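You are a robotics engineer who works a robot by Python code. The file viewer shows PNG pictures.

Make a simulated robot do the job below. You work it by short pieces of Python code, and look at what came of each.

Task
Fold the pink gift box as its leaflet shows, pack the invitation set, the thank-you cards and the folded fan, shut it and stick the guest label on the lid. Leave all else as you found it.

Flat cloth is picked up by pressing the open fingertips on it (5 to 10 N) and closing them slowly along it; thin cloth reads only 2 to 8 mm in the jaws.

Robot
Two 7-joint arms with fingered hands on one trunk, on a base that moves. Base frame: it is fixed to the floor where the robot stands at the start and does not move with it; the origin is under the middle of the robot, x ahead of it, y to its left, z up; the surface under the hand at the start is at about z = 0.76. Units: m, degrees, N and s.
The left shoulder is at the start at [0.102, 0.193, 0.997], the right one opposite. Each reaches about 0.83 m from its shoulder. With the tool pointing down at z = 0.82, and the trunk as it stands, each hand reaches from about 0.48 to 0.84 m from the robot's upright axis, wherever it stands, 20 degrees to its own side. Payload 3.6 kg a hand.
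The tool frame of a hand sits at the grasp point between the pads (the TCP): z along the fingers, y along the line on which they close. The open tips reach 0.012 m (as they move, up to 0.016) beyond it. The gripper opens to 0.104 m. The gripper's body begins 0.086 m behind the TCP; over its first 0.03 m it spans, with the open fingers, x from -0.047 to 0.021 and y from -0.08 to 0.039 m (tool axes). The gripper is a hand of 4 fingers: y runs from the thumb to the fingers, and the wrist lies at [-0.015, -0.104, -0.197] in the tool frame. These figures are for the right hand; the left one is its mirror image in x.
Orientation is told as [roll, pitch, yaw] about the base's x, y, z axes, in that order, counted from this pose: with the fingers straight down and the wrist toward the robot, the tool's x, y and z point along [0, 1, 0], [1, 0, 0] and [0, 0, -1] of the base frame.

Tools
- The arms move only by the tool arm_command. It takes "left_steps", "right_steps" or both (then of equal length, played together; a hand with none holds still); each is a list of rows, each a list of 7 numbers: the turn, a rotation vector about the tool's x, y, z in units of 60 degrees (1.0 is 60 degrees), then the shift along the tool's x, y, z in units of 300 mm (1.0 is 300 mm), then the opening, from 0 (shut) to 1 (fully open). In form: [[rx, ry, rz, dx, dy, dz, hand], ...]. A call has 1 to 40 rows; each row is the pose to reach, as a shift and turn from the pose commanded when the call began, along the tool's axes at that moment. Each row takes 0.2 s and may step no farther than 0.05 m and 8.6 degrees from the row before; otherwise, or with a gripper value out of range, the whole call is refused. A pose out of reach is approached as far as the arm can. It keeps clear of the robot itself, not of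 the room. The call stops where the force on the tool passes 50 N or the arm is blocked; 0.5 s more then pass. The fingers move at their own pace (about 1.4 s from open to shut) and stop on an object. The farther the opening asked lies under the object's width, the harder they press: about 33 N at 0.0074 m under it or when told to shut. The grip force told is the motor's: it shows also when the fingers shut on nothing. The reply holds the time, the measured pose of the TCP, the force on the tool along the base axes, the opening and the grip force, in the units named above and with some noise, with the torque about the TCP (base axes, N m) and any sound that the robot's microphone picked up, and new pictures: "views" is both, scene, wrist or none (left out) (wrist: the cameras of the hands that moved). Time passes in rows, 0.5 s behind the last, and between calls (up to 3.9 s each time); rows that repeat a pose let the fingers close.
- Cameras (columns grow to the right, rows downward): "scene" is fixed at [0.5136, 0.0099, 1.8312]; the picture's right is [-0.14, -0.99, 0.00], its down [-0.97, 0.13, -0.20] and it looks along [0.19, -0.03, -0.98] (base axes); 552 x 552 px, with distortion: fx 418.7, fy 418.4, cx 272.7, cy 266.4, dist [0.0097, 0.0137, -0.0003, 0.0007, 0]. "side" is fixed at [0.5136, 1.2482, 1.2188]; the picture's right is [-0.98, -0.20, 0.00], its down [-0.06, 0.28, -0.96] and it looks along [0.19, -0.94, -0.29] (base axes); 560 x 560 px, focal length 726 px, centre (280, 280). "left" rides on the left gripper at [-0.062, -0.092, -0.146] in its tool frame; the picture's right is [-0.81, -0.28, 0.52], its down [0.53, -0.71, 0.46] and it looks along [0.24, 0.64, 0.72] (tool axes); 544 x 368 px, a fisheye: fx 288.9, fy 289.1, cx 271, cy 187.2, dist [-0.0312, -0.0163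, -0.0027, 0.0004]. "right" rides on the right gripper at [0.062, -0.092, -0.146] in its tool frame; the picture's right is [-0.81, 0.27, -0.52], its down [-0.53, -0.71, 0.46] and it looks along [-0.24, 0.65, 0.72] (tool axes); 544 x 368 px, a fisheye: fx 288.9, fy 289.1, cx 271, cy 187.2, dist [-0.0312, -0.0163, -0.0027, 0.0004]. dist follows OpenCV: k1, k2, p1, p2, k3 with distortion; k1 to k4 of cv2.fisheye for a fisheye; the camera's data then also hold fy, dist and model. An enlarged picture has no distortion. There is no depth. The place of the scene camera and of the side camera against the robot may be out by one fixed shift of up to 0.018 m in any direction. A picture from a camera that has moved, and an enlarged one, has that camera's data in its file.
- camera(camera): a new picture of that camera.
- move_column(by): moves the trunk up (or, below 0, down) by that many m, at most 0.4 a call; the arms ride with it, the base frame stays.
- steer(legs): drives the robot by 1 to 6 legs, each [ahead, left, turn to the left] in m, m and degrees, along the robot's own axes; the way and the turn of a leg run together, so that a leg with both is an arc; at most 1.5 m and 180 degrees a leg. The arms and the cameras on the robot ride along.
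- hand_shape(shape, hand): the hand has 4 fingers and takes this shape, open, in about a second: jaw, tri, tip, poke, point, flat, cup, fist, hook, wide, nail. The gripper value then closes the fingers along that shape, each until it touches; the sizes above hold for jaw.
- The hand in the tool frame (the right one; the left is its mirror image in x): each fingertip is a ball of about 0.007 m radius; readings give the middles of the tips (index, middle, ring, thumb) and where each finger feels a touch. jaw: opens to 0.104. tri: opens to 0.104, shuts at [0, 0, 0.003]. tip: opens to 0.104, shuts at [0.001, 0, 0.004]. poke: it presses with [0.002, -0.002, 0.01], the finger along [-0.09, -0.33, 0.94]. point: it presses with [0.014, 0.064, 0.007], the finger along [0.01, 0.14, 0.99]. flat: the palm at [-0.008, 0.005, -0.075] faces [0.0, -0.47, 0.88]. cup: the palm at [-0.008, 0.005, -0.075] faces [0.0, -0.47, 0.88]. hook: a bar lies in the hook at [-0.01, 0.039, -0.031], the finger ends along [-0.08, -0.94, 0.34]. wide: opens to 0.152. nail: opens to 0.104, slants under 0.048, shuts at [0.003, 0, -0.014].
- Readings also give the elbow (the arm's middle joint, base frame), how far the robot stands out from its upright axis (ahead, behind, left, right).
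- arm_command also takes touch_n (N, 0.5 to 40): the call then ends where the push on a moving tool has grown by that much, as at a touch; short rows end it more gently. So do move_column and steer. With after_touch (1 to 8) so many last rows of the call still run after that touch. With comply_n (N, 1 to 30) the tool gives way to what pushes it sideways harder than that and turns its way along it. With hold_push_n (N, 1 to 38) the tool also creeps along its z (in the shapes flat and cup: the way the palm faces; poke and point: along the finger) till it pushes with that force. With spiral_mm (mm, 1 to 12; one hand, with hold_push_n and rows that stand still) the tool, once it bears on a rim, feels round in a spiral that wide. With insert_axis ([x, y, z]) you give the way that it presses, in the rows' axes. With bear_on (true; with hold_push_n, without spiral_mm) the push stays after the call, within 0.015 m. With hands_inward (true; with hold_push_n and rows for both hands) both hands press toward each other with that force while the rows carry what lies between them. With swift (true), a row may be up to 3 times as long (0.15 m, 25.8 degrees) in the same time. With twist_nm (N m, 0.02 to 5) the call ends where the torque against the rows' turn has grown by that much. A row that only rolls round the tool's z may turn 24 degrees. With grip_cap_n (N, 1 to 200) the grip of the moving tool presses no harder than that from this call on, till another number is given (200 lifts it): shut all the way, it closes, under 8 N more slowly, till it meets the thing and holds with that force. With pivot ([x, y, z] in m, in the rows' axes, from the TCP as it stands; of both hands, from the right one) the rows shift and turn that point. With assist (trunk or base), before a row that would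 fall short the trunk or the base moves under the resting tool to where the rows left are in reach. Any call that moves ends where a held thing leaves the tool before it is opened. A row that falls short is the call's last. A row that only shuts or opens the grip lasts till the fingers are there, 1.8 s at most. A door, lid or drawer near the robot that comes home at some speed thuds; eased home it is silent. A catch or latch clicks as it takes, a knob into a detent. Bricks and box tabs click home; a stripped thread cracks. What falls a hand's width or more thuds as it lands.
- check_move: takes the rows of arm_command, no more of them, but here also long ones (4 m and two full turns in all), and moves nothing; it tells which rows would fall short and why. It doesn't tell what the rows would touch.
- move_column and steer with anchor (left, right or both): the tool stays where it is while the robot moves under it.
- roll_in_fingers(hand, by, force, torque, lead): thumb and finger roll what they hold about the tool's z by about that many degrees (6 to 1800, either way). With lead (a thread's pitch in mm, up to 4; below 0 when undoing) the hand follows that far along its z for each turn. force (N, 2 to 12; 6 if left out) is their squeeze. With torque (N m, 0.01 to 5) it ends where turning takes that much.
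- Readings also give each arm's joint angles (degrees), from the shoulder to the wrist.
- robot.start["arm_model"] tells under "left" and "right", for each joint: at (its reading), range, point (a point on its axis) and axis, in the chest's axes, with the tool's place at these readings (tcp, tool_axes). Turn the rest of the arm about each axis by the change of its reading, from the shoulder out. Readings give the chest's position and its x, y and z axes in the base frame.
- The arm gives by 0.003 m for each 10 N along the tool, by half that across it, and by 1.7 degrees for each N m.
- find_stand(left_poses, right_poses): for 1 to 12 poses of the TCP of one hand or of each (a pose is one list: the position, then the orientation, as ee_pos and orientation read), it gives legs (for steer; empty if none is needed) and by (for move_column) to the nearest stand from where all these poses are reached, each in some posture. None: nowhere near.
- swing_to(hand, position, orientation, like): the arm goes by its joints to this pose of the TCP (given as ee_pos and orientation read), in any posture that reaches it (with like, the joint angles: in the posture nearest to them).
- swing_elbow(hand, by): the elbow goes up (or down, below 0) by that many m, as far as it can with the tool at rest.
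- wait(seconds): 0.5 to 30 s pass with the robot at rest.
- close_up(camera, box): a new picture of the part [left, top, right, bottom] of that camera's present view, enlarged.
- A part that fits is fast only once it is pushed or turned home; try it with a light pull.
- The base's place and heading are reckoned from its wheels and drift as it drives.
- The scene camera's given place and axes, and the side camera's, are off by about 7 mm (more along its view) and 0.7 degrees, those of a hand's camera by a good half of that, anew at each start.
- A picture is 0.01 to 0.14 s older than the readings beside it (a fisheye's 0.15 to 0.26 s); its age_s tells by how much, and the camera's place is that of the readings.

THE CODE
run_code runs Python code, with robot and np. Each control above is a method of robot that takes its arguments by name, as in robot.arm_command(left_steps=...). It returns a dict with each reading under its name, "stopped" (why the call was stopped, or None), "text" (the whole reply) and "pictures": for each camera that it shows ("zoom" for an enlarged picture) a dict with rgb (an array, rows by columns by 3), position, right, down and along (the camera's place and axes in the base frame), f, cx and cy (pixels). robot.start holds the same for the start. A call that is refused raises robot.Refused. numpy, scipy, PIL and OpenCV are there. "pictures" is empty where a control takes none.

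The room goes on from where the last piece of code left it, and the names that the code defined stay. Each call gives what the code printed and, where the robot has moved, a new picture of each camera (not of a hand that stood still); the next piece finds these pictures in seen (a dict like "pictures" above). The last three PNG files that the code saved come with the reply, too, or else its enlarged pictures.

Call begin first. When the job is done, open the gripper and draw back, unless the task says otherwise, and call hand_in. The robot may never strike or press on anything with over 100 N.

Request:
begin()

```text
The code runs in /workdir/runs/start0.
time: 0.0
left_ee_pos: [0.5511, 0.1839, 0.9708]
left_orientation: [0.0, 0.0, 0.0]
left_force: [-0.3, 1.2, -0.1]
left_moment: [-0.04, -0.03, 0.01]
left_grip_width: 0.1039
left_gripper_force: 0.0
left_shape: jaw
left_fingertips: [[-0.0059, 0.0582, 0.0031], [0.0108, 0.0589, 0.0046], [0.0273, 0.0599, 0.0011], [-0.0003, -0.0585, 0.0024]]
left_joint angles: [114.6, 39.4, -36.5, 111.6, 58.5, -115.2, 46.9]
left_elbow: [0.3521, 0.3769, 0.9592]
right_ee_pos: [0.5446, -0.2362, 1.0337]
right_orientation: [0.0, -0.1, 0.0]
right_force: [0.5, 0.4, -0.1]
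right_moment: [0.03, 0.0, -0.03]
right_grip_width: 0.1035
right_gripper_force: 0.0
right_shape: jaw
right_fingertips: [[0.0062, 0.0582, 0.0021], [-0.0121, 0.0582, 0.0039], [-0.0281, 0.0585, 0.0001], [0.0004, -0.0593, 0.0021]]
right_joint angles: [128.1, 47.8, -42.1, 104.1, -110.3, 112.5, -138.1]
right_elbow: [0.3278, -0.415, 1.0183]
trunk travel left (down, up): [-0.225, 0.311]
robot x, y, heading: [-0.0034, 0.0019, -0.2]
stands out: [0.628, 0.294, 0.455, 0.49]
chest position: [0.0863, 0.0, 1.0093]
chest axes: [[0.7872, 0.0, -0.6166], [0.0, 1.0, 0.0], [0.6166, 0.0, 0.7872]]
at 0 s; pictures: scene, right, left, side
```

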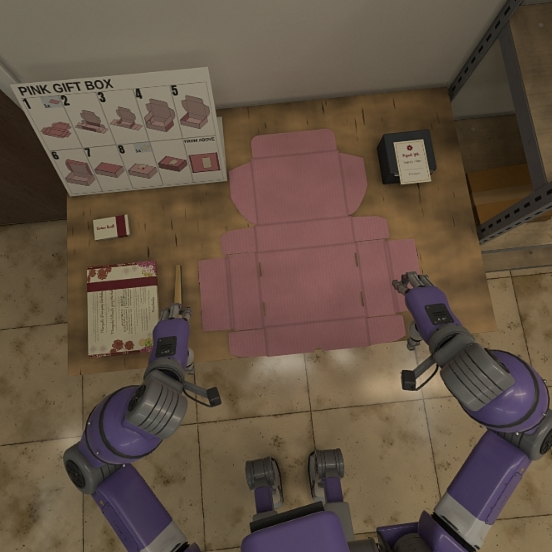

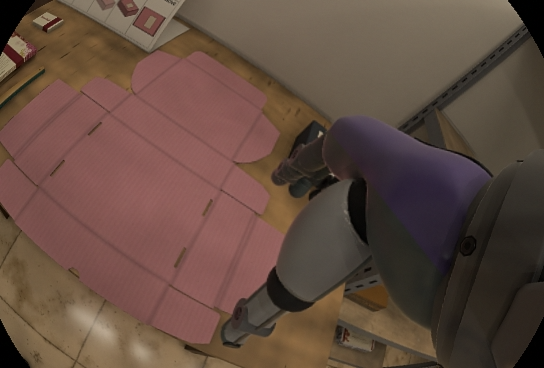

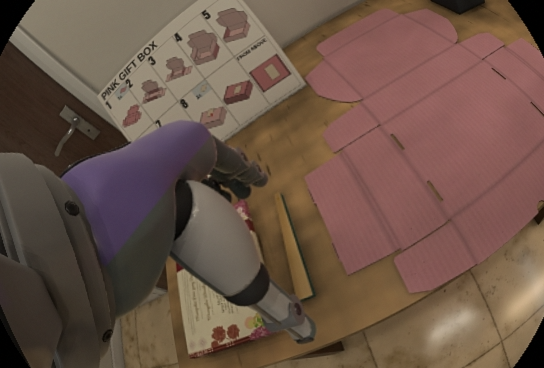

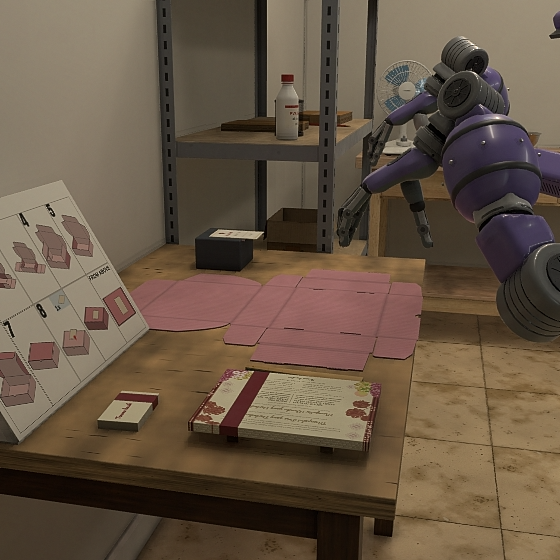

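```python
from PIL import Image
import cv2, time
print(robot.start.keys())
print(robot.start['arm_model'])
def save(p,name,scale=1):
    im=Image.fromarray(np.asarray(p['rgb'] if isinstance(p,dict) else p).astype(np.uint8))
    if scale!=1: im=im.resize((int(im.width*scale),int(im.height*scale)),Image.LANCZOS)
    im.save(name)
r=robot.close_up(camera='scene',box=[5,60,125,180]); save(r['pictures']['zoom'],'a.png'); print(r['text']); print({k:v for k,v in r['pictures']['zoom'].items() if k!='rgb'}, r['pictures']['zoom']['rgb'].shape)
r=robot.close_up(camera='scene',box=[110,60,230,180]); save(r['pictures']['zoom'],'b.png')
r=robot.close_up(camera='scene',box=[10,40,230,220]); save(r['pictures']['zoom'],'c.png')
```

```text
dict_keys(['stopped', 'text', 'time', 'left_ee_pos', 'left_orientation', 'left_force', 'left_moment', 'left_grip_width', 'left_gripper_force', 'left_shape', 'left_fingertips', 'left_joint angles', 'left_elbow', 'right_ee_pos', 'right_orientation', 'right_force', 'right_moment', 'right_grip_width', 'right_gripper_force', 'right_shape', 'right_fingertips', 'right_joint angles', 'right_elbow', 'trunk travel left (down, up)', 'robot x, y, heading', 'stands out', 'chest position', 'chest axes', 'pictures', 'arm_model'])
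{'left': {'at': [114.59, 39.38, -36.45, 111.62, 58.5, -115.17, 46.89], 'range': [[-66.0, 170.0], [-23.0, 147.0], [-147.0, 147.0], [2.0, 144.0], [-164.0, 164.0], [-115.0, 115.0], [-172.0, 172.0]], 'point': [[0.02, 0.1246, 0.0], [0.02, 0.1926, 0.0], [0.0858, 0.252, 0.0301], [0.2395, 0.3772, 0.1263], [0.2355, 0.3285, 0.2097], [0.1862, 0.1991, 0.3482], [0.2394, 0.1991, 0.334]], 'axis': [[0.0, -1.0, 0.0], [-0.4161, 0.0, 0.9093], [-0.7029, -0.6344, -0.3217], [0.7113, -0.6218, -0.3279], [0.2515, 0.6607, -0.7072], [-0.1881, -0.6834, -0.7054], [-0.9662, 0.0, 0.2577]], 'slides': [False, False, False, False, False, False, False], 'tcp': [0.3901, 0.1841, 0.2573], 'tool_axes': [[0.0, 1.0, 0.0], [0.7873, 0.0, 0.6166], [0.6166, 0.0, -0.7873]]}, 'right': {'at': [128.13, 47.83, -42.12, 104.05, -110.3, 112.51, -138.12], 'range': [[-66.0, 170.0], [-23.0, 147.0], [-147.0, 147.0], [2.0, 144.0], [-164.0, 164.0], [-115.0, 115.0], [-172.0, 172.0]], 'point': [[0.02, -0.1246, 0.0], [0.02, -0.1926, 0.0], [0.0694, -0.262, 0.0388], [0.1828, -0.4107, 0.1553], [0.1795, -0.3716, 0.2436], [0.1417, -0.2509, 0.3931], [0.1948, -0.2509, 0.3789]], 'axis': [[0.0, -1.0, 0.0], [0.6174, 0.0, -0.7866], [0.5281, -0.7411, 0.4145], [-0.8465, -0.4979, 0.1882], [-0.1931, 0.6168, 0.7631], [-0.1716, 0.7445, -0.6452], [0.9664, 0.0, -0.2571]], 'slides': [False, False, False, False, False, False, False], 'tcp': [0.3456, -0.2359, 0.3023], 'tool_axes': [[0.0, 1.0, -0.0001], [0.7869, 0.0001, 0.6171], [0.6171, -0.0001, -0.7869]]}}
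4.62 times; it has an f, cx and cy of its own
{'position': array([0.5136, 0.0099, 1.8312]), 'right': array([-0.1352, -0.9908,  0.    ]), 'down': array([-0.9715,  0.1326, -0.1965]), 'along': array([ 0.1947, -0.0266, -0.9805]), 'f': 1933.3, 'cx': 1229.9, 'cy': 948.3, 'age_s': 0.028} (552, 552, 3)
at 0 s; pictures: a.png, b.png, c.png
```

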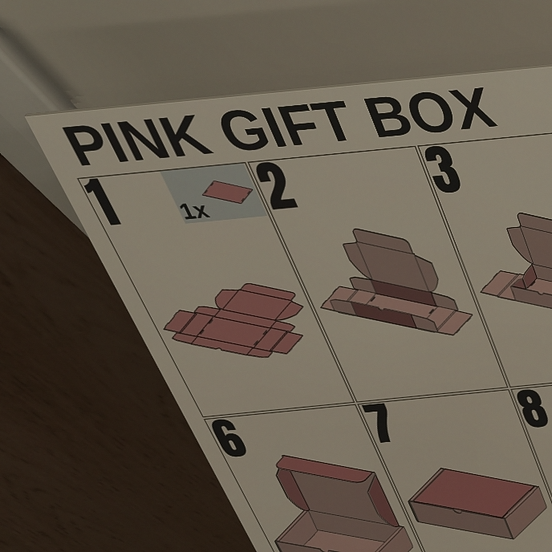

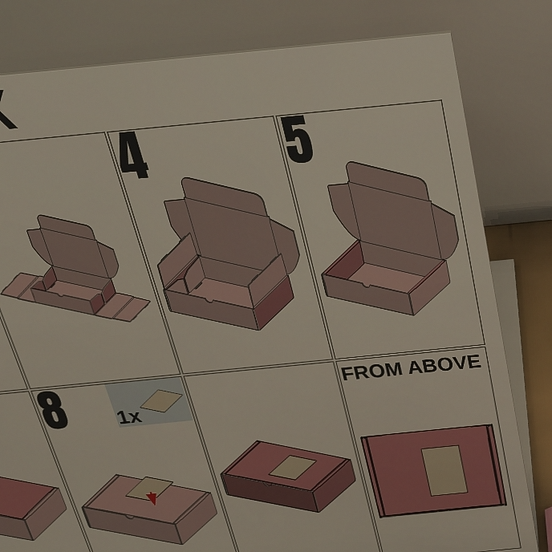

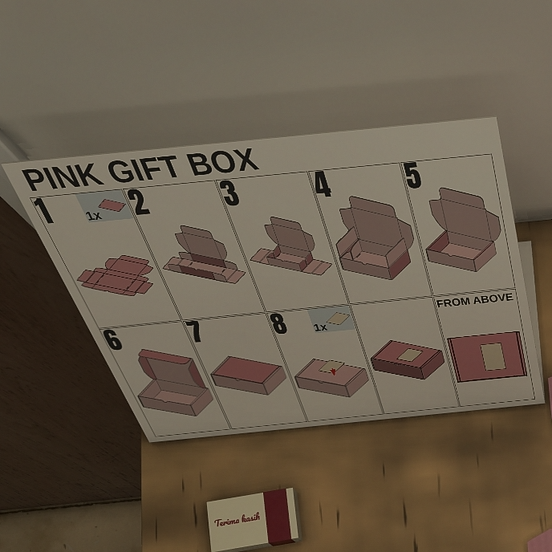

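```python
def zoom(cam,box,name=None,scale=1,gain=1.0):
    r=robot.close_up(camera=cam,box=list(box)); p=r['pictures']['zoom']
    if name:
        save(np.clip(p['rgb'].astype(float)*gain,0,255),name,scale)
    return p
zoom('scene',[68,95,152,145],'a.png',2,1.6)
zoom('scene',[135,85,225,145],'b.png',2,1.6)
zoom('scene',[55,140,140,200],'c.png',2,1.6)
```

```text
at 0 s; pictures: a.png, b.png, c.png
```

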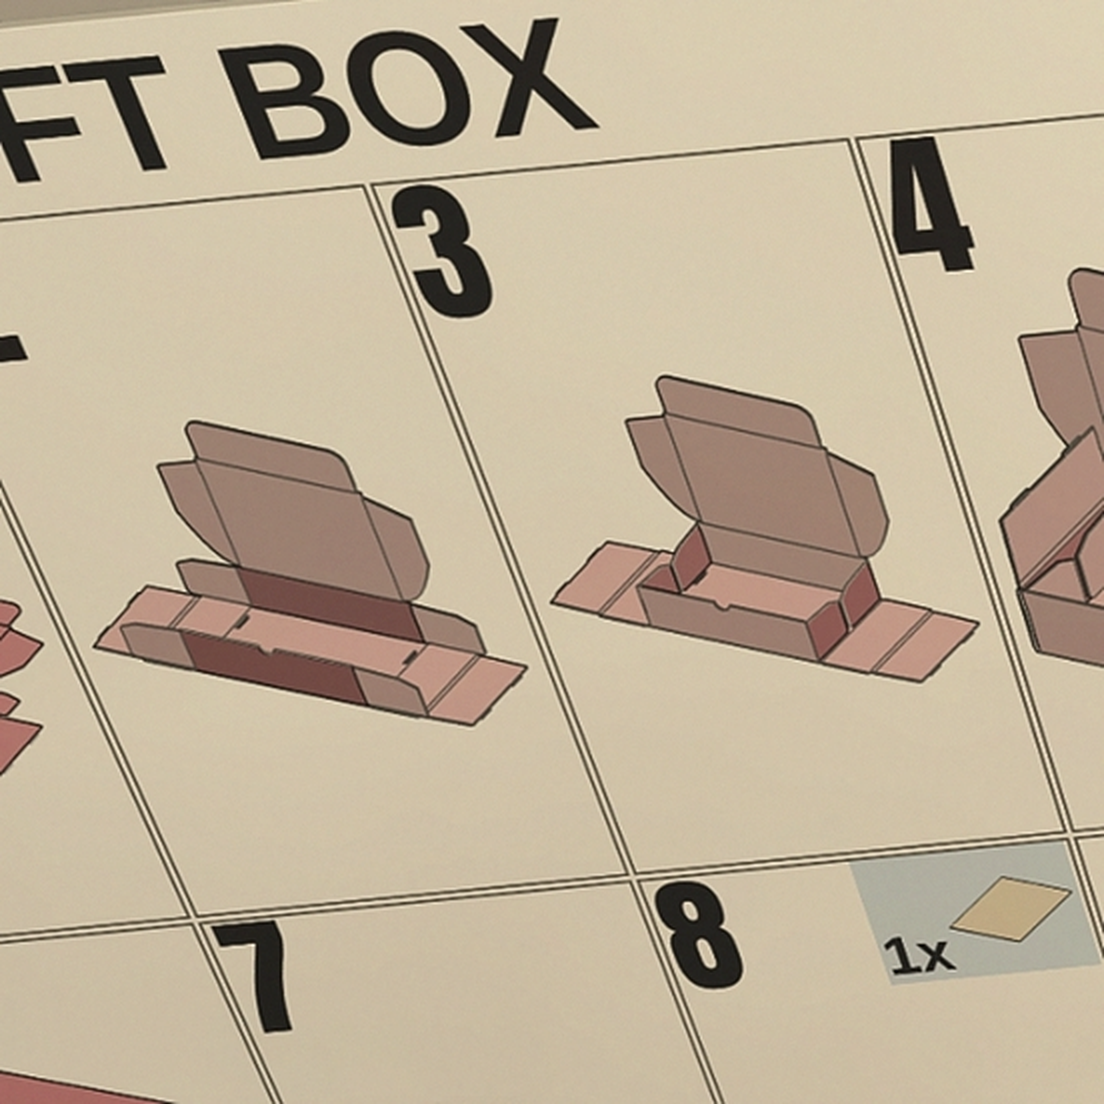

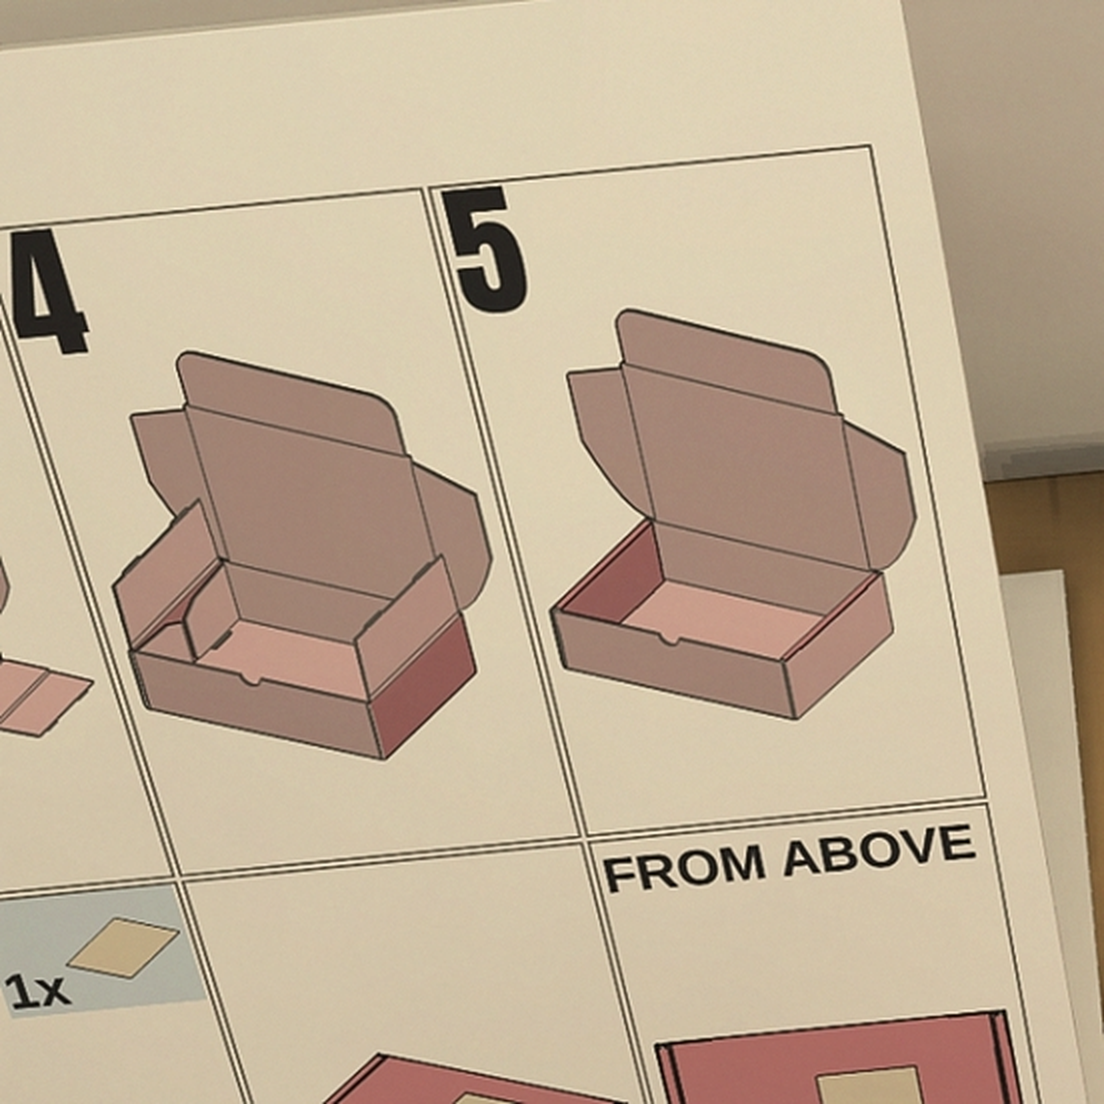

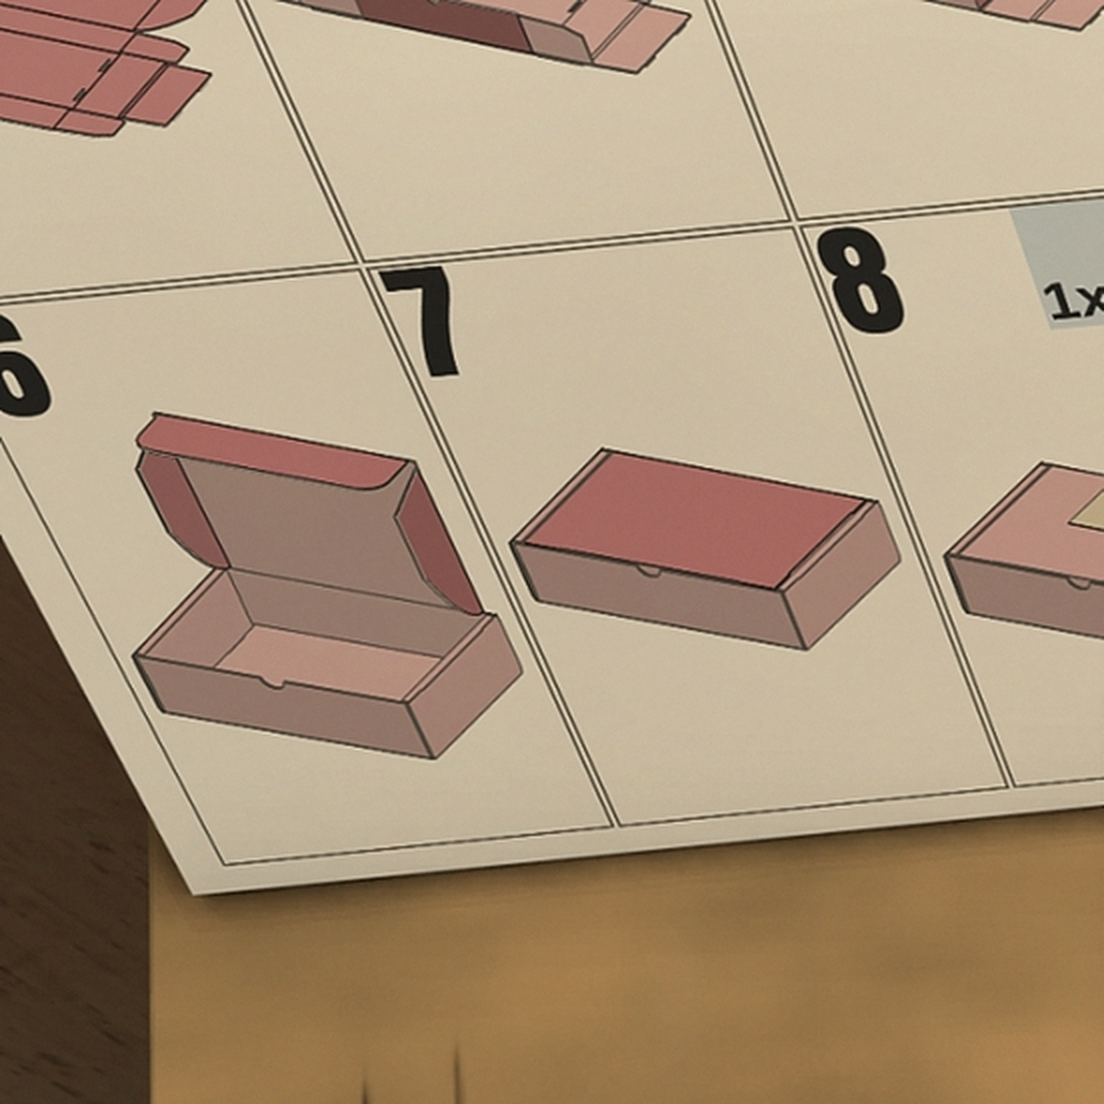

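```python
zoom('scene',[185,115,435,365],'a.png',2,1.4)
zoom('scene',[65,200,225,370],'b.png',2,1.4)
zoom('scene',[360,110,460,200],'c.png',2,1.4)
```

```text
at 0 s; pictures: a.png, b.png, c.png
```

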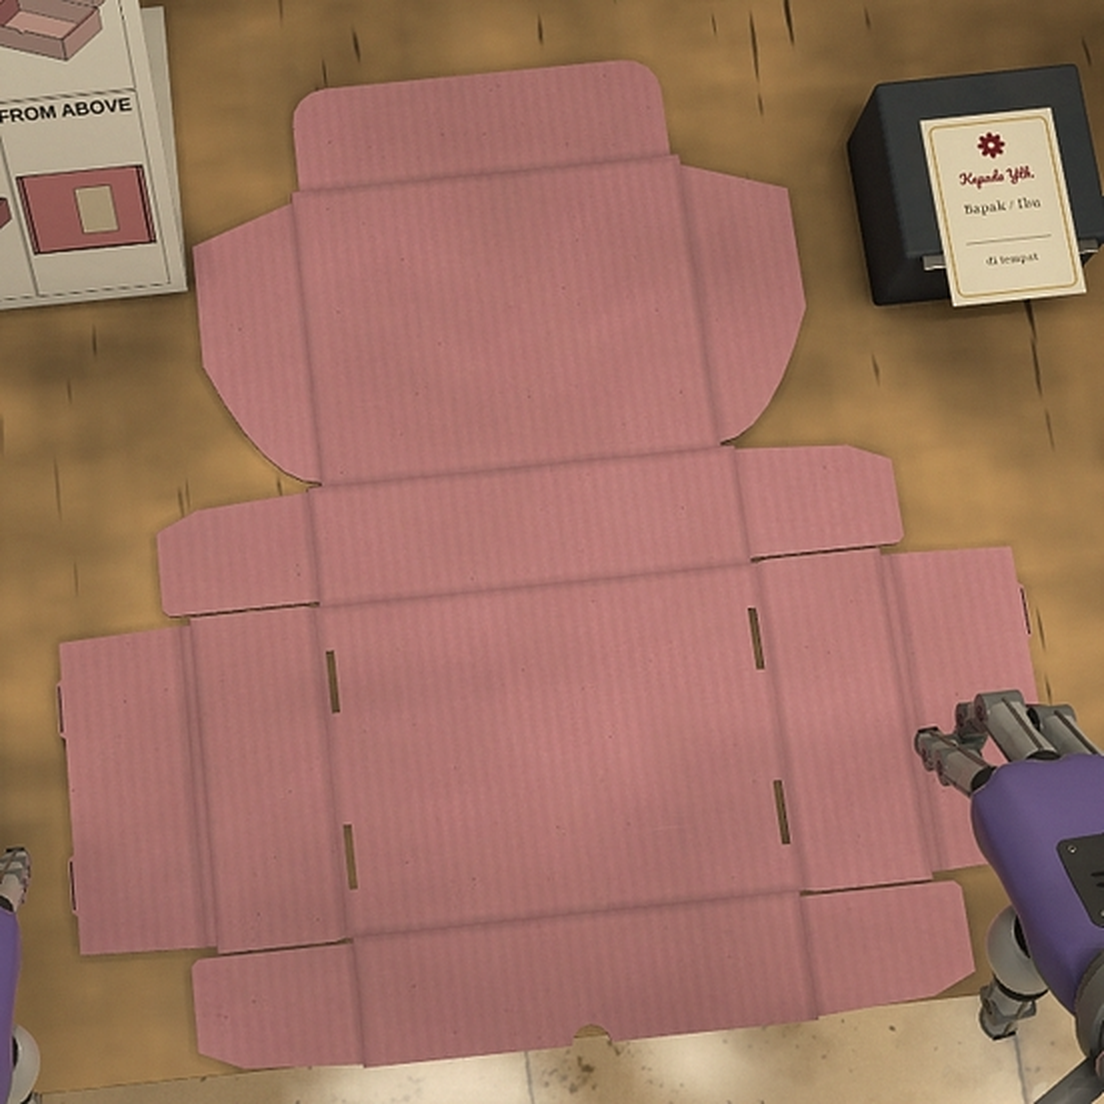

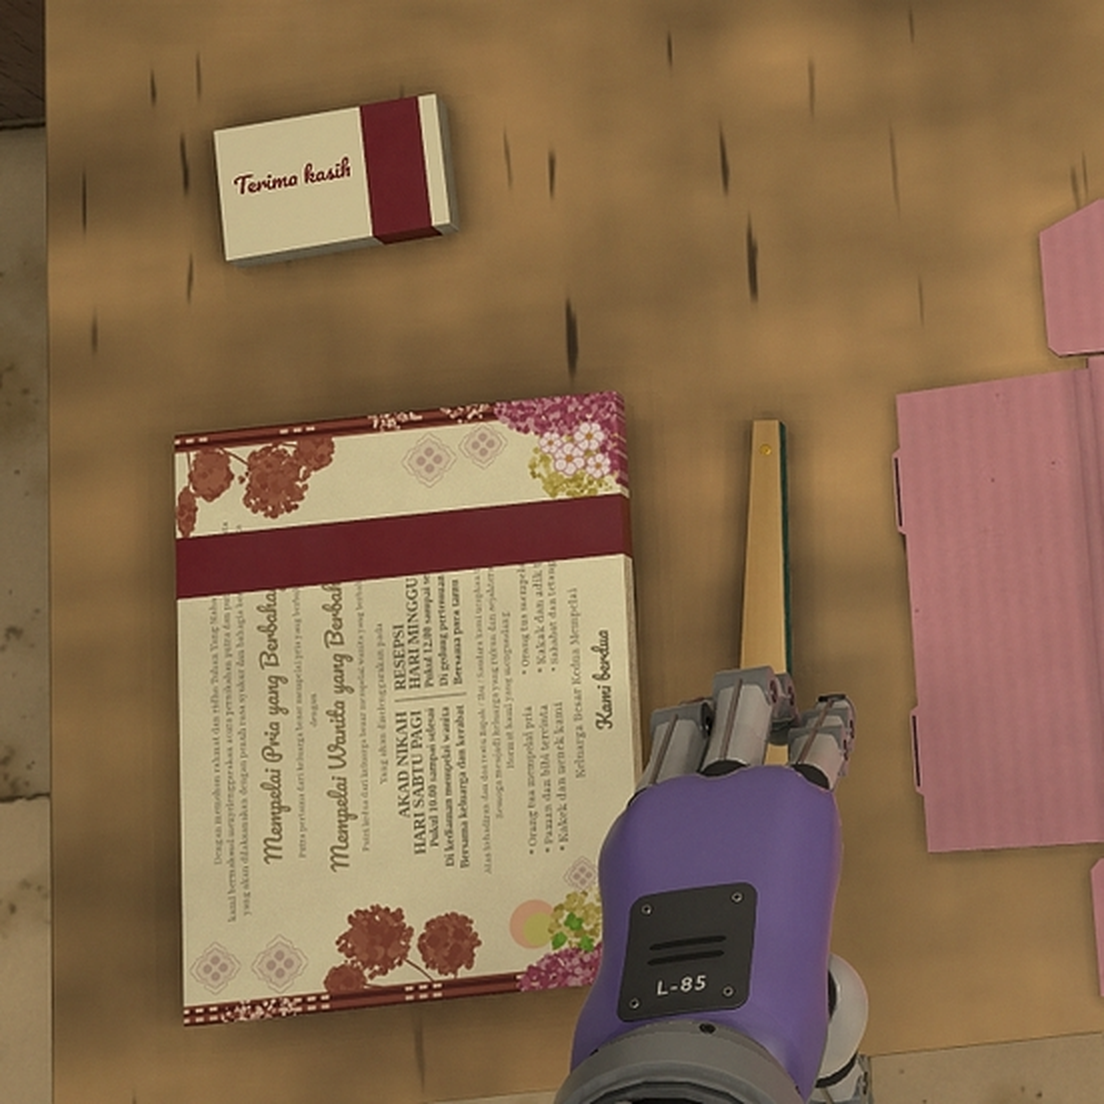

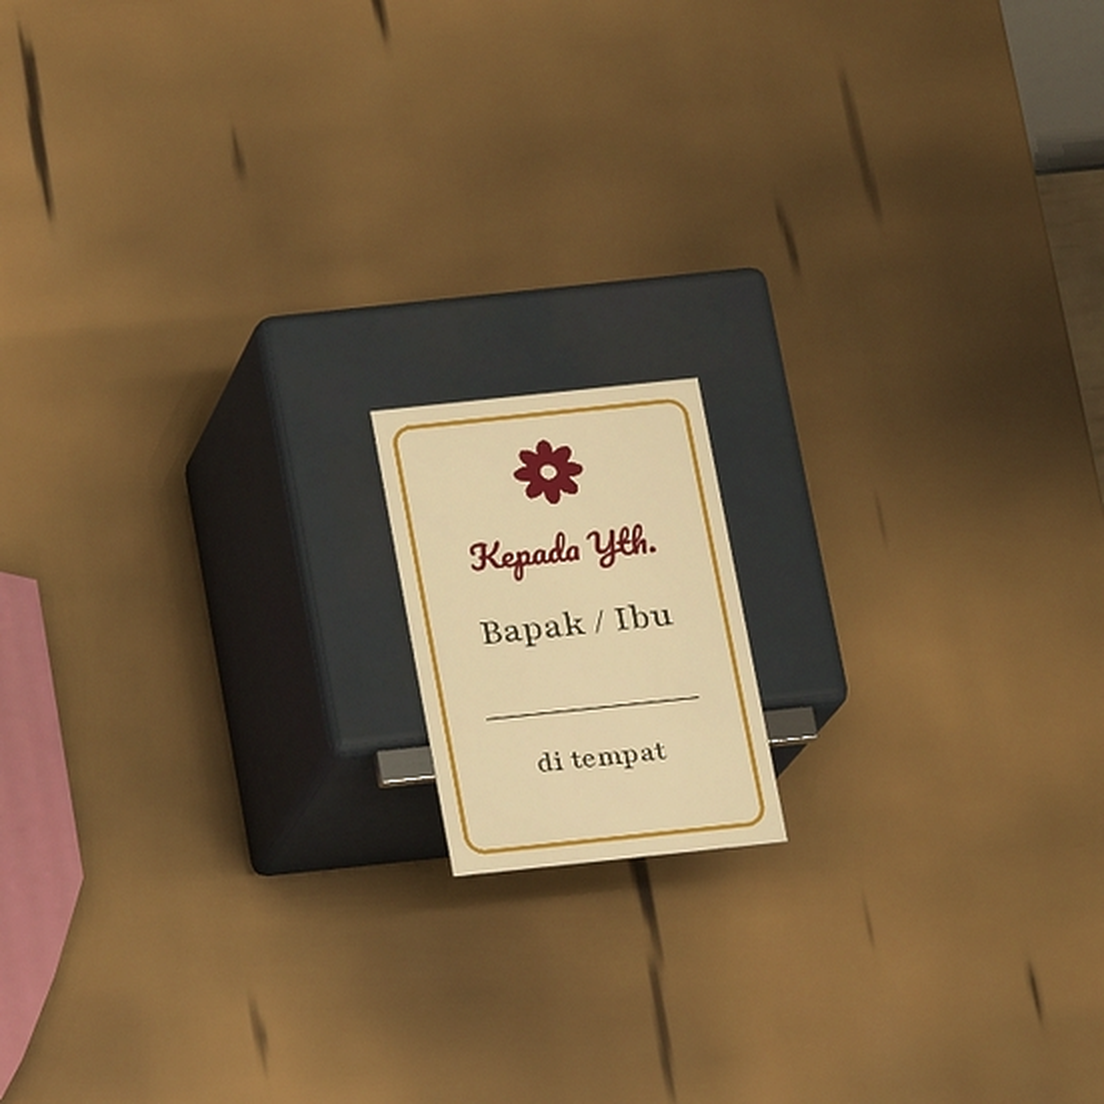

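```python
zoom('scene',[125,130,230,195],'a.png',2,1.5)
zoom('side',[180,210,300,290],'b.png',2,1.5)
zoom('side',[90,255,430,470],'c.png',2,1.4)
```

```text
at 0 s; pictures: a.png, b.png, c.png
```

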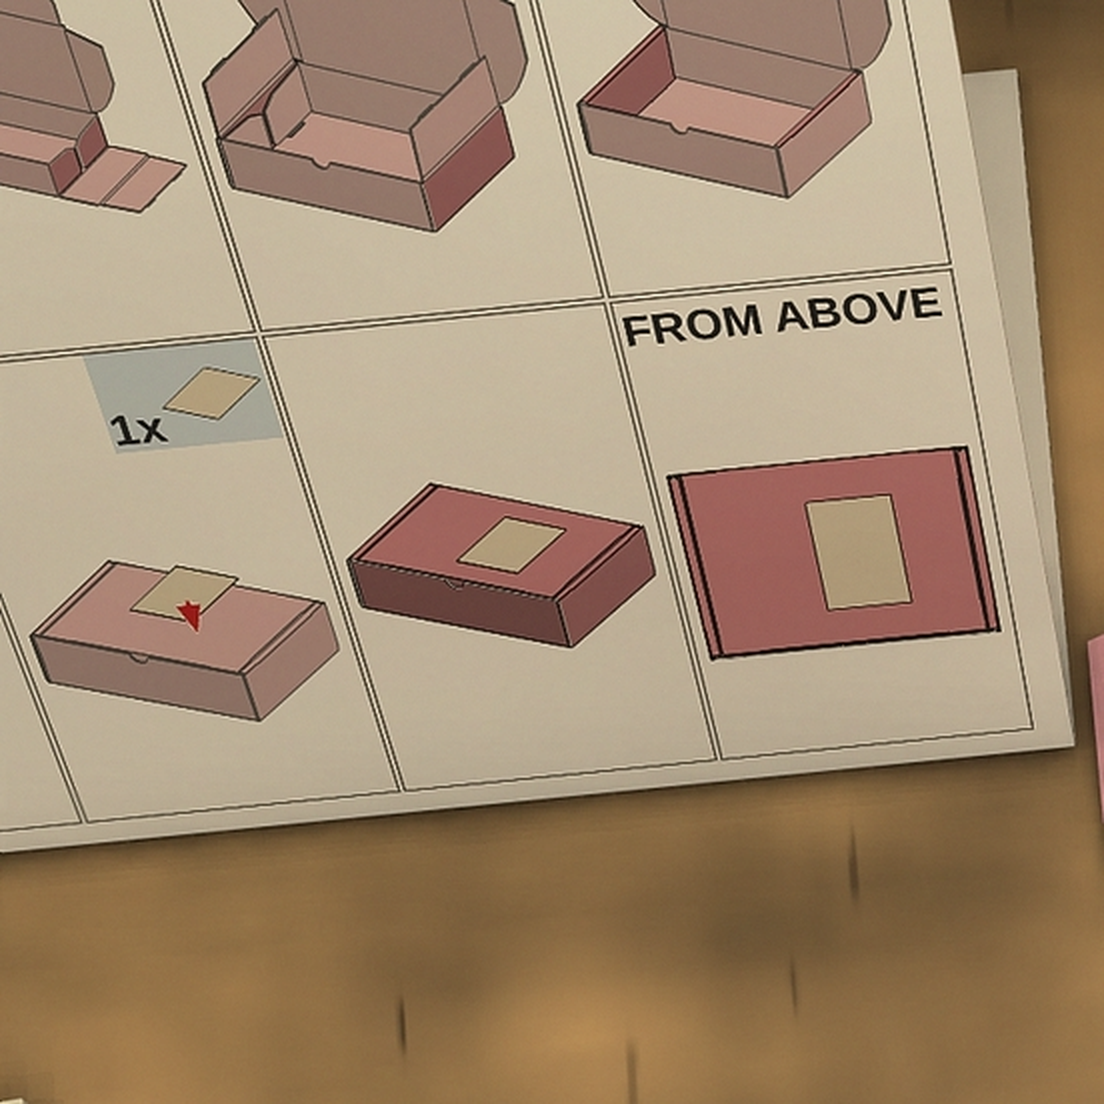

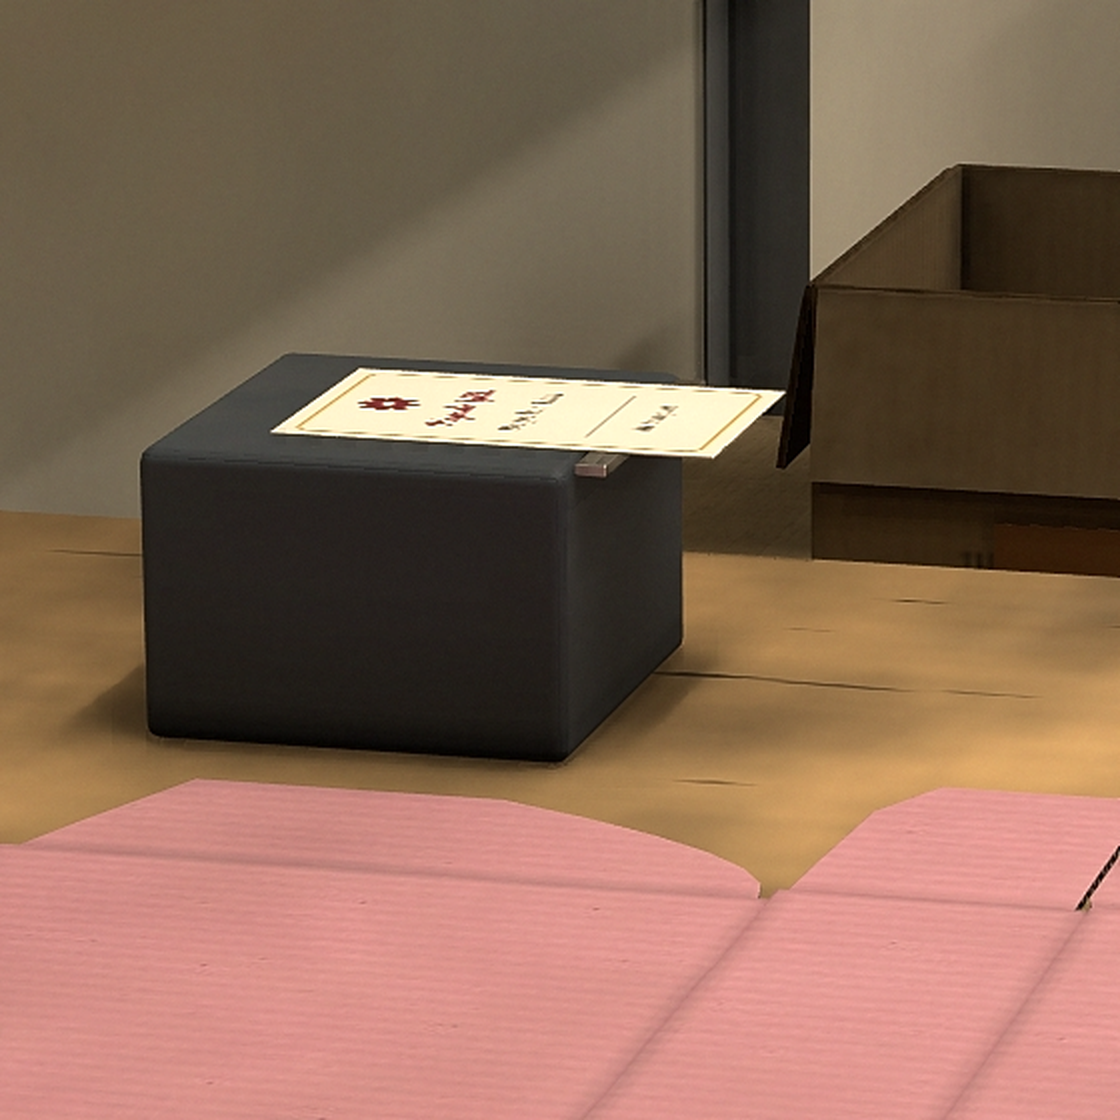

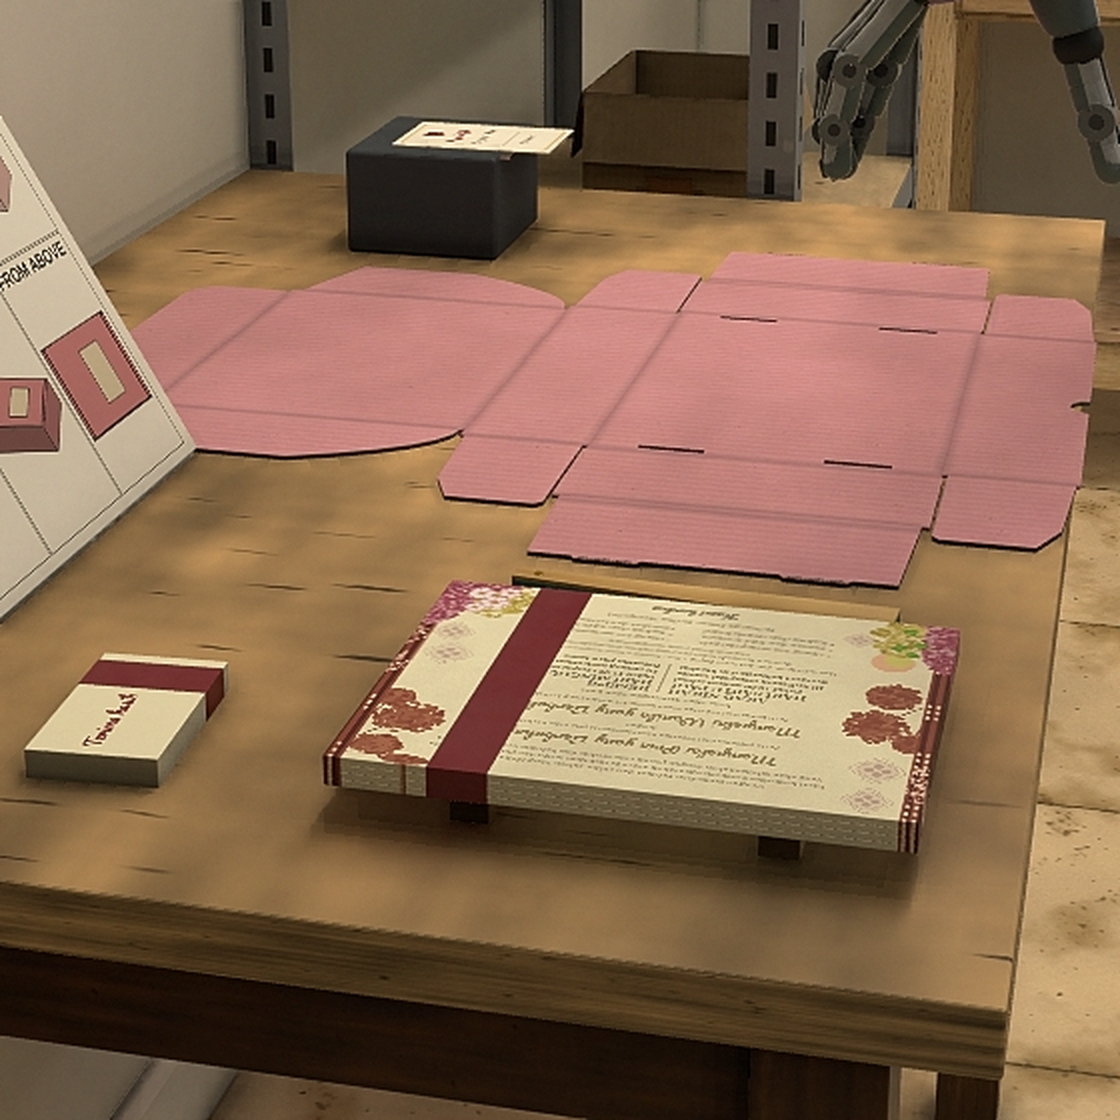

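```python
np.set_printoptions(precision=4,suppress=True,linewidth=160)
def ray(p,u,v):
    d=p['along']+p['right']*(u-p['cx'])/p['f']+p['down']*(v-p['cy'])/p['f']
    return np.array(p['position']),d/np.linalg.norm(d)
def onz(p,u,v,z):
    o,d=ray(p,u,v); return o+d*(z-o[2])/d[2]
def proj(p,X):
    X=np.asarray(X,float)-p['position']; w=X@p['along']
    return np.stack([p['cx']+p['f']*(X@p['right'])/w,p['cy']+p['f']*(X@p['down'])/w],-1)
def tri(rays):
    A=np.zeros((3,3));b=np.zeros(3)
    for o,d in rays:
        M=np.eye(3)-np.outer(d,d);A+=M;b+=M@o
    X=np.linalg.solve(A,b)
    return X,[np.linalg.norm((np.eye(3)-np.outer(d,d))@(X-o)) for o,d in rays]
pa=zoom('scene',[185,115,435,365])
pb=zoom('scene',[65,200,225,370])
pc=zoom('scene',[360,110,460,200])
ps=zoom('side',[90,255,430,470])
ps2=zoom('side',[180,210,300,290])
pts={'base_bl':(318,606),'base_br':(752,561),'base_fl':(352,939),'base_fr':(801,893),'front_l':(364,1066),'front_r':(818,1019),
'back_l':(309,489),'back_r':(735,446),'lid_bl':(322,487),'lid_br':(722,446),'lid_tl':(293,193),'lid_tr':(679,156),'tuck_l':(320,88),'tuck_r':(630,60),
'wingL1':(193,246),'wingL2':(203,366),'wingR1':(788,188),'wingR2':(806,306),
'sideL_b':(190,620),'sideL_f':(218,952),'inL_b':(59,643),'inL_f':(81,954),'sideR_b':(880,549),'sideR_f':(934,880),'inR_b':(1011,547),
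'earBL1':(157,535),'earBL2':(165,612),'earBL3':(196,511),'earFL1':(192,965),'earFL2':(199,1052),'earFL3':(243,1068),'earFR1':(962,885),'earFR2':(975,970),'earBR1':(892,460),'earBR2':(903,540),
'slotL1a':(330,651),'slotL1b':(337,712),'slotL2a':(347,824),'slotL2b':(354,888),'slotR1a':(752,608),'slotR1b':(761,669),'slotR2a':(777,781),'slotR2b':(786,843),'notch':(592,1025),'edge1':(50,1094),'edge2':(975,996)}
W={k:onz(pa,u/2,v/2,0.762) for k,(u,v) in pts.items()}
for k in W: print(k,W[k])
print(tri([ray(pa,59/2,643/2),ray(ps,528/2,551/2)]))
print(tri([ray(pa,81/2,954/2),ray(ps,901/2,584/2)]))
print(tri([ray(pa,1011/2,547/2),ray(ps,729/2,253/2)]))
print(tri([ray(pa,806/2,306/2),ray(ps2,508/2,800/2)]))
print('label')
for a,b in [((370,411),(271,432)),((698,378),(360,368)),((454,876),(717,458)),((787,841),(786,392))]:
    print(tri([ray(pc,a[0]/2,a[1]/2),ray(ps2,b[0]/2,b[1]/2)]))
print('inv')
for a,b in [((175,435),(323,755)),((184,1025),(918,825)),((617,391),(452,581))]:
    print(tri([ray(pb,a[0]/2,a[1]/2),ray(ps,b[0]/2,b[1]/2)]))
print('cards')
for a,b in [((214,131),(24,751)),((226,261),(158,758)),((436,94),(105,654)),((449,222),(228,661))]:
    print(tri([ray(pb,a[0]/2,a[1]/2),ray(ps,b[0]/2,b[1]/2)]))
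```

```text
base_bl [0.7687 0.0168 0.762 ]
base_br [ 0.761 -0.243  0.762]
base_fl [0.5719 0.0226 0.762 ]
base_fr [ 0.563  -0.2368  0.762 ]
front_l [0.5005 0.0252 0.762 ]
front_r [ 0.4915 -0.2336  0.762 ]
back_l [0.841 0.013 0.762]
back_r [ 0.833  -0.2453  0.762 ]
lid_bl [0.8412 0.0051 0.762 ]
lid_br [ 0.8341 -0.2375  0.762 ]
lid_tl [ 1.0321 -0.0015  0.762 ]
lid_tr [ 1.0241 -0.2432  0.762 ]
tuck_l [ 1.1002 -0.0272  0.762 ]
tuck_r [ 1.0928 -0.2234  0.762 ]
wingL1 [1.0055 0.0641 0.762 ]
wingL2 [0.927  0.0671 0.762 ]
wingR1 [ 0.9938 -0.3067  0.762 ]
wingR2 [ 0.9156 -0.3038  0.762 ]
sideL_b [0.7705 0.0931 0.762 ]
sideL_f [0.575  0.0995 0.762 ]
inL_b [0.7671 0.1713 0.762 ]
inL_f [0.5844 0.1772 0.762 ]
sideR_b [ 0.758 -0.32   0.762]
sideR_f [ 0.56  -0.314  0.762]
inR_b [ 0.7486 -0.3977  0.762 ]
earBL1 [0.8249 0.1066 0.762 ]
earBL2 [0.7773 0.1072 0.762 ]
earBL3 [0.8366 0.0818 0.762 ]
earFL1 [0.5697 0.115  0.762 ]
earFL2 [0.5208 0.1167 0.762 ]
earFL3 [0.5087 0.0931 0.762 ]
earFR1 [ 0.555  -0.3294  0.762 ]
earFR2 [ 0.5065 -0.3273  0.762 ]
earBR1 [ 0.8115 -0.3376  0.762 ]
earBR2 [ 0.7616 -0.3347  0.762 ]
slotL1a [0.7407 0.0133 0.762 ]
slotL1b [0.7039 0.014  0.762 ]
slotL2a [0.6378 0.0168 0.762 ]
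slotL2b [0.6006 0.0176 0.762 ]
slotR1a [ 0.7327 -0.238   0.762 ]
slotR1b [ 0.6956 -0.2369  0.762 ]
slotR2a [ 0.6288 -0.2345  0.762 ]
slotR2b [ 0.5925 -0.2333  0.762 ]
notch [ 0.5056 -0.106   0.762 ]
edge1 [0.5092 0.2025 0.762 ]
edge2 [ 0.4921 -0.3244  0.762 ]
(array([0.7753, 0.1739, 0.751 ]), [np.float64(0.005471836128608586), np.float64(0.005471836128608665)])
(array([0.5898, 0.179 , 0.7523]), [np.float64(0.004675707557462143), np.float64(0.00467570755746186)])
(array([ 0.7618, -0.4035,  0.746 ]), [np.float64(0.009511412377843835), np.float64(0.00951141237784392)])
(array([ 0.9286, -0.3076,  0.7476]), [np.float64(0.007212907440009558), np.float64(0.007212907440009557)])
label
(array([ 1.007 , -0.3736,  0.8215]), [np.float64(0.007706363754112397), np.float64(0.007706363754112555)])
(array([ 1.0056, -0.4523,  0.8209]), [np.float64(0.008185906524380301), np.float64(0.00818590652438024)])
(array([ 0.8894, -0.3706,  0.8216]), [np.float64(0.007422298800917917), np.float64(0.007422298800917964)])
(array([ 0.8884, -0.4489,  0.821 ]), [np.float64(0.008159966497822463), np.float64(0.008159966497822491)])
inv
(array([0.7894, 0.4533, 0.7803]), [np.float64(0.00455194460643958), np.float64(0.004551944606439844)])
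(array([0.5602, 0.46  , 0.7802]), [np.float64(0.0036714952804251626), np.float64(0.0036714952804252)])
(array([0.7848, 0.2795, 0.779 ]), [np.float64(0.005466386390037437), np.float64(0.005466386390037468)])
cards
(array([0.9206, 0.44  , 0.7611]), [np.float64(0.005181229511053341), np.float64(0.0051812295110535336)])
(array([0.8641, 0.4372, 0.7625]), [np.float64(0.005158912395775913), np.float64(0.005158912395775577)])
(array([0.9246, 0.3485, 0.7611]), [np.float64(0.00556159476682183), np.float64(0.005561594766822307)])
(array([0.8684, 0.3462, 0.7623]), [np.float64(0.0052265888749164335), np.float64(0.005226588874916389)])
at 0 s; pictures: 016_zoom.png, 017_zoom.png, 018_zoom.png
```

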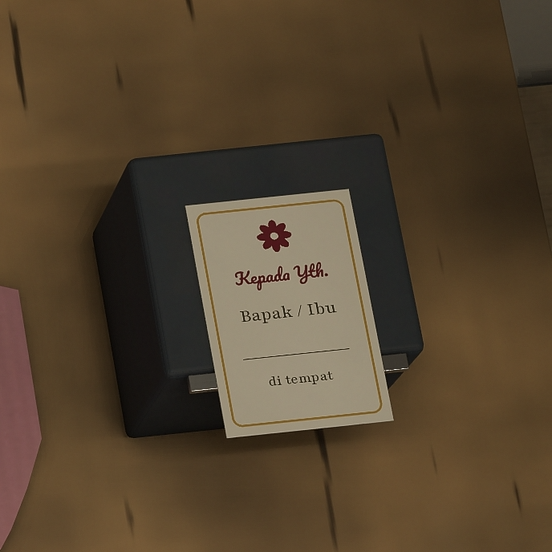

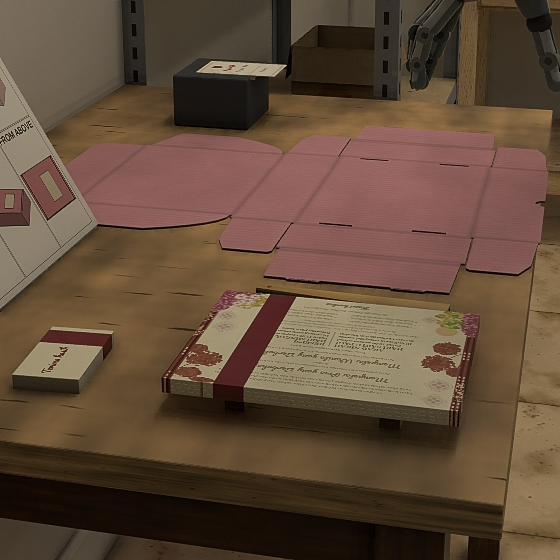

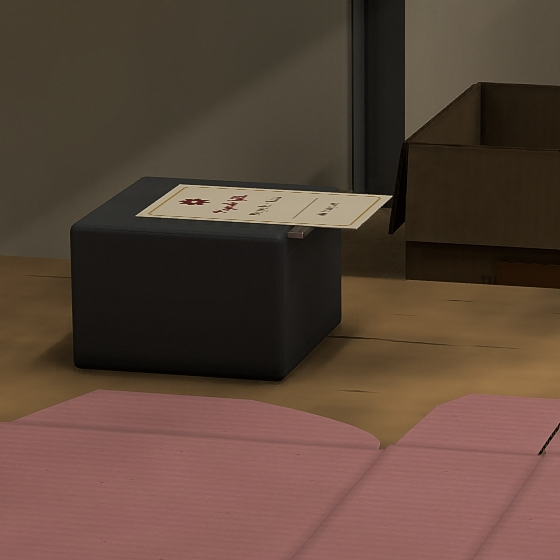

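```python
from scipy.spatial.transform import Rotation as Rot, Slerp
R0=np.array([[0,1,0],[1,0,0],[0,0,-1.]]).T
def RPY(r,p,y): return Rot.from_euler('xyz',[r,p,y],degrees=True).as_matrix()@R0
def toRPY(R): return Rot.from_matrix(R@R0.T).as_euler('xyz',degrees=True)
S={'last':robot.start}
CMD={}
GR={'left':1.0,'right':1.0}
def meas(h,r=None):
    r=r or S['last']; return np.array(r[h+'_ee_pos'],float),RPY(*r[h+'_orientation'])
def sync(*hs):
    for h in (hs or ('left','right')): CMD[h]=meas(h)
sync()
def upd(r):
    S['last']=r; return r
def st(hs=('left','right'),r=None):
    r=r or S['last']
    if isinstance(hs,str): hs=(hs,)
    for h in hs:
        print(h,'p',np.array(r[h+'_ee_pos']),'o',r[h+'_orientation'],'F',r[h+'_force'],'M',r[h+'_moment'],'w',r[h+'_grip_width'],'gf',r[h+'_gripper_force'],'q',r[h+'_joint angles'])
    known=('time','left_','right_','trunk travel','robot x','stands out','chest ')
    for l in r['text'].split('\n'):
        if (not l.startswith(known)) or 'touch' in l: print('   >>',l)
    if r['stopped']: print('STOPPED',r['stopped'])
def tips(h,r=None):
    r=r or S['last']; p,R=meas(h,r); return p+np.array(r[h+'_fingertips'])@R.T
def shape(h,s):
    r=upd(robot.hand_shape(shape=s,hand=h)); GR[h]=1.0; return r
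r=shape('left','nail'); print(r['text'])
r=shape('right','poke'); print(r['text'])
zoom('side',[320,130,460,270],'a.png',2,1.7)
zoom('side',[220,310,420,400],'b.png',2,1.4)
```

```text
time: 0.9
left_ee_pos: [0.5511, 0.184, 0.9708]
left_orientation: [0.0, 0.0, 0.0]
left_force: [-0.3, -0.2, -0.3]
left_moment: [-0.01, -0.01, 0.0]
left_grip_width: 0.1034
left_gripper_force: 0.1
left_shape: nail
left_fingertips: [[0.0, 0.058, 0.0033], [0.0094, -0.0024, -0.0425], [0.0254, -0.0065, -0.0518], [-0.0003, -0.0585, 0.0024]]
left_joint angles: [114.6, 39.4, -36.5, 111.6, 58.5, -115.2, 46.9]
left_elbow: [0.3535, 0.3769, 0.9601]
right_ee_pos: [0.5446, -0.2361, 1.0337]
right_orientation: [0.0, -0.1, 0.0]
right_force: [0.7, -0.2, 0.8]
right_moment: [0.01, -0.01, -0.02]
right_grip_width: 0.1035
right_gripper_force: 0.1
right_shape: jaw
right_fingertips: [[0.0062, 0.0582, 0.0021], [-0.0121, 0.0582, 0.0039], [-0.0281, 0.0585, 0.0001], [0.0004, -0.0593, 0.0021]]
right_joint angles: [128.1, 47.8, -42.1, 104.1, -110.3, 112.5, -138.1]
right_elbow: [0.3278, -0.415, 1.0183]
trunk travel left (down, up): [-0.225, 0.311]
robot x, y, heading: [-0.0034, 0.0019, -0.2]
stands out: [0.621, 0.294, 0.455, 0.49]
chest position: [0.0863, 0.0, 1.0093]
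chest axes: [[0.7872, 0.0, -0.6166], [0.0, 1.0, 0.0], [0.6166, 0.0, 0.7872]]
time: 2.5
left_ee_pos: [0.5511, 0.1839, 0.9708]
left_orientation: [0.0, 0.0, 0.0]
left_force: [-0.3, 0.4, 0.3]
left_moment: [0.0, 0.01, -0.03]
left_grip_width: 0.1038
left_gripper_force: 0.1
left_shape: nail
left_fingertips: [[-0.0002, 0.057, 0.0022], [0.0098, -0.0021, -0.0473], [0.025, -0.0065, -0.0551], [0.0003, -0.0597, 0.0023]]
left_joint angles: [114.6, 39.4, -36.4, 111.6, 58.5, -115.2, 46.9]
left_elbow: [0.3547, 0.3782, 0.9599]
right_ee_pos: [0.5446, -0.2361, 1.0337]
right_orientation: [0.0, -0.2, 0.0]
right_force: [0.5, -0.1, 0.6]
right_moment: [-0.03, -0.01, 0.0]
right_grip_width: 0.0
right_gripper_force: 0.0
right_shape: poke
right_fingertips: [[0.0004, 0.006, 0.0051], [-0.009, -0.003, -0.0418], [-0.0249, -0.0068, -0.0528], [0.0109, -0.0003, -0.0381]]
right_joint angles: [128.1, 47.8, -42.1, 104.1, -110.3, 112.5, -138.1]
right_elbow: [0.3278, -0.415, 1.0183]
trunk travel left (down, up): [-0.225, 0.311]
robot x, y, heading: [-0.0034, 0.0019, -0.2]
stands out: [0.619, 0.295, 0.455, 0.49]
chest position: [0.0863, 0.0, 1.0093]
chest axes: [[0.7872, 0.0, -0.6166], [0.0, 1.0, 0.0], [0.6166, 0.0, 0.7872]]
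at 2 s; pictures: scene, right, side, a.png, b.png
```

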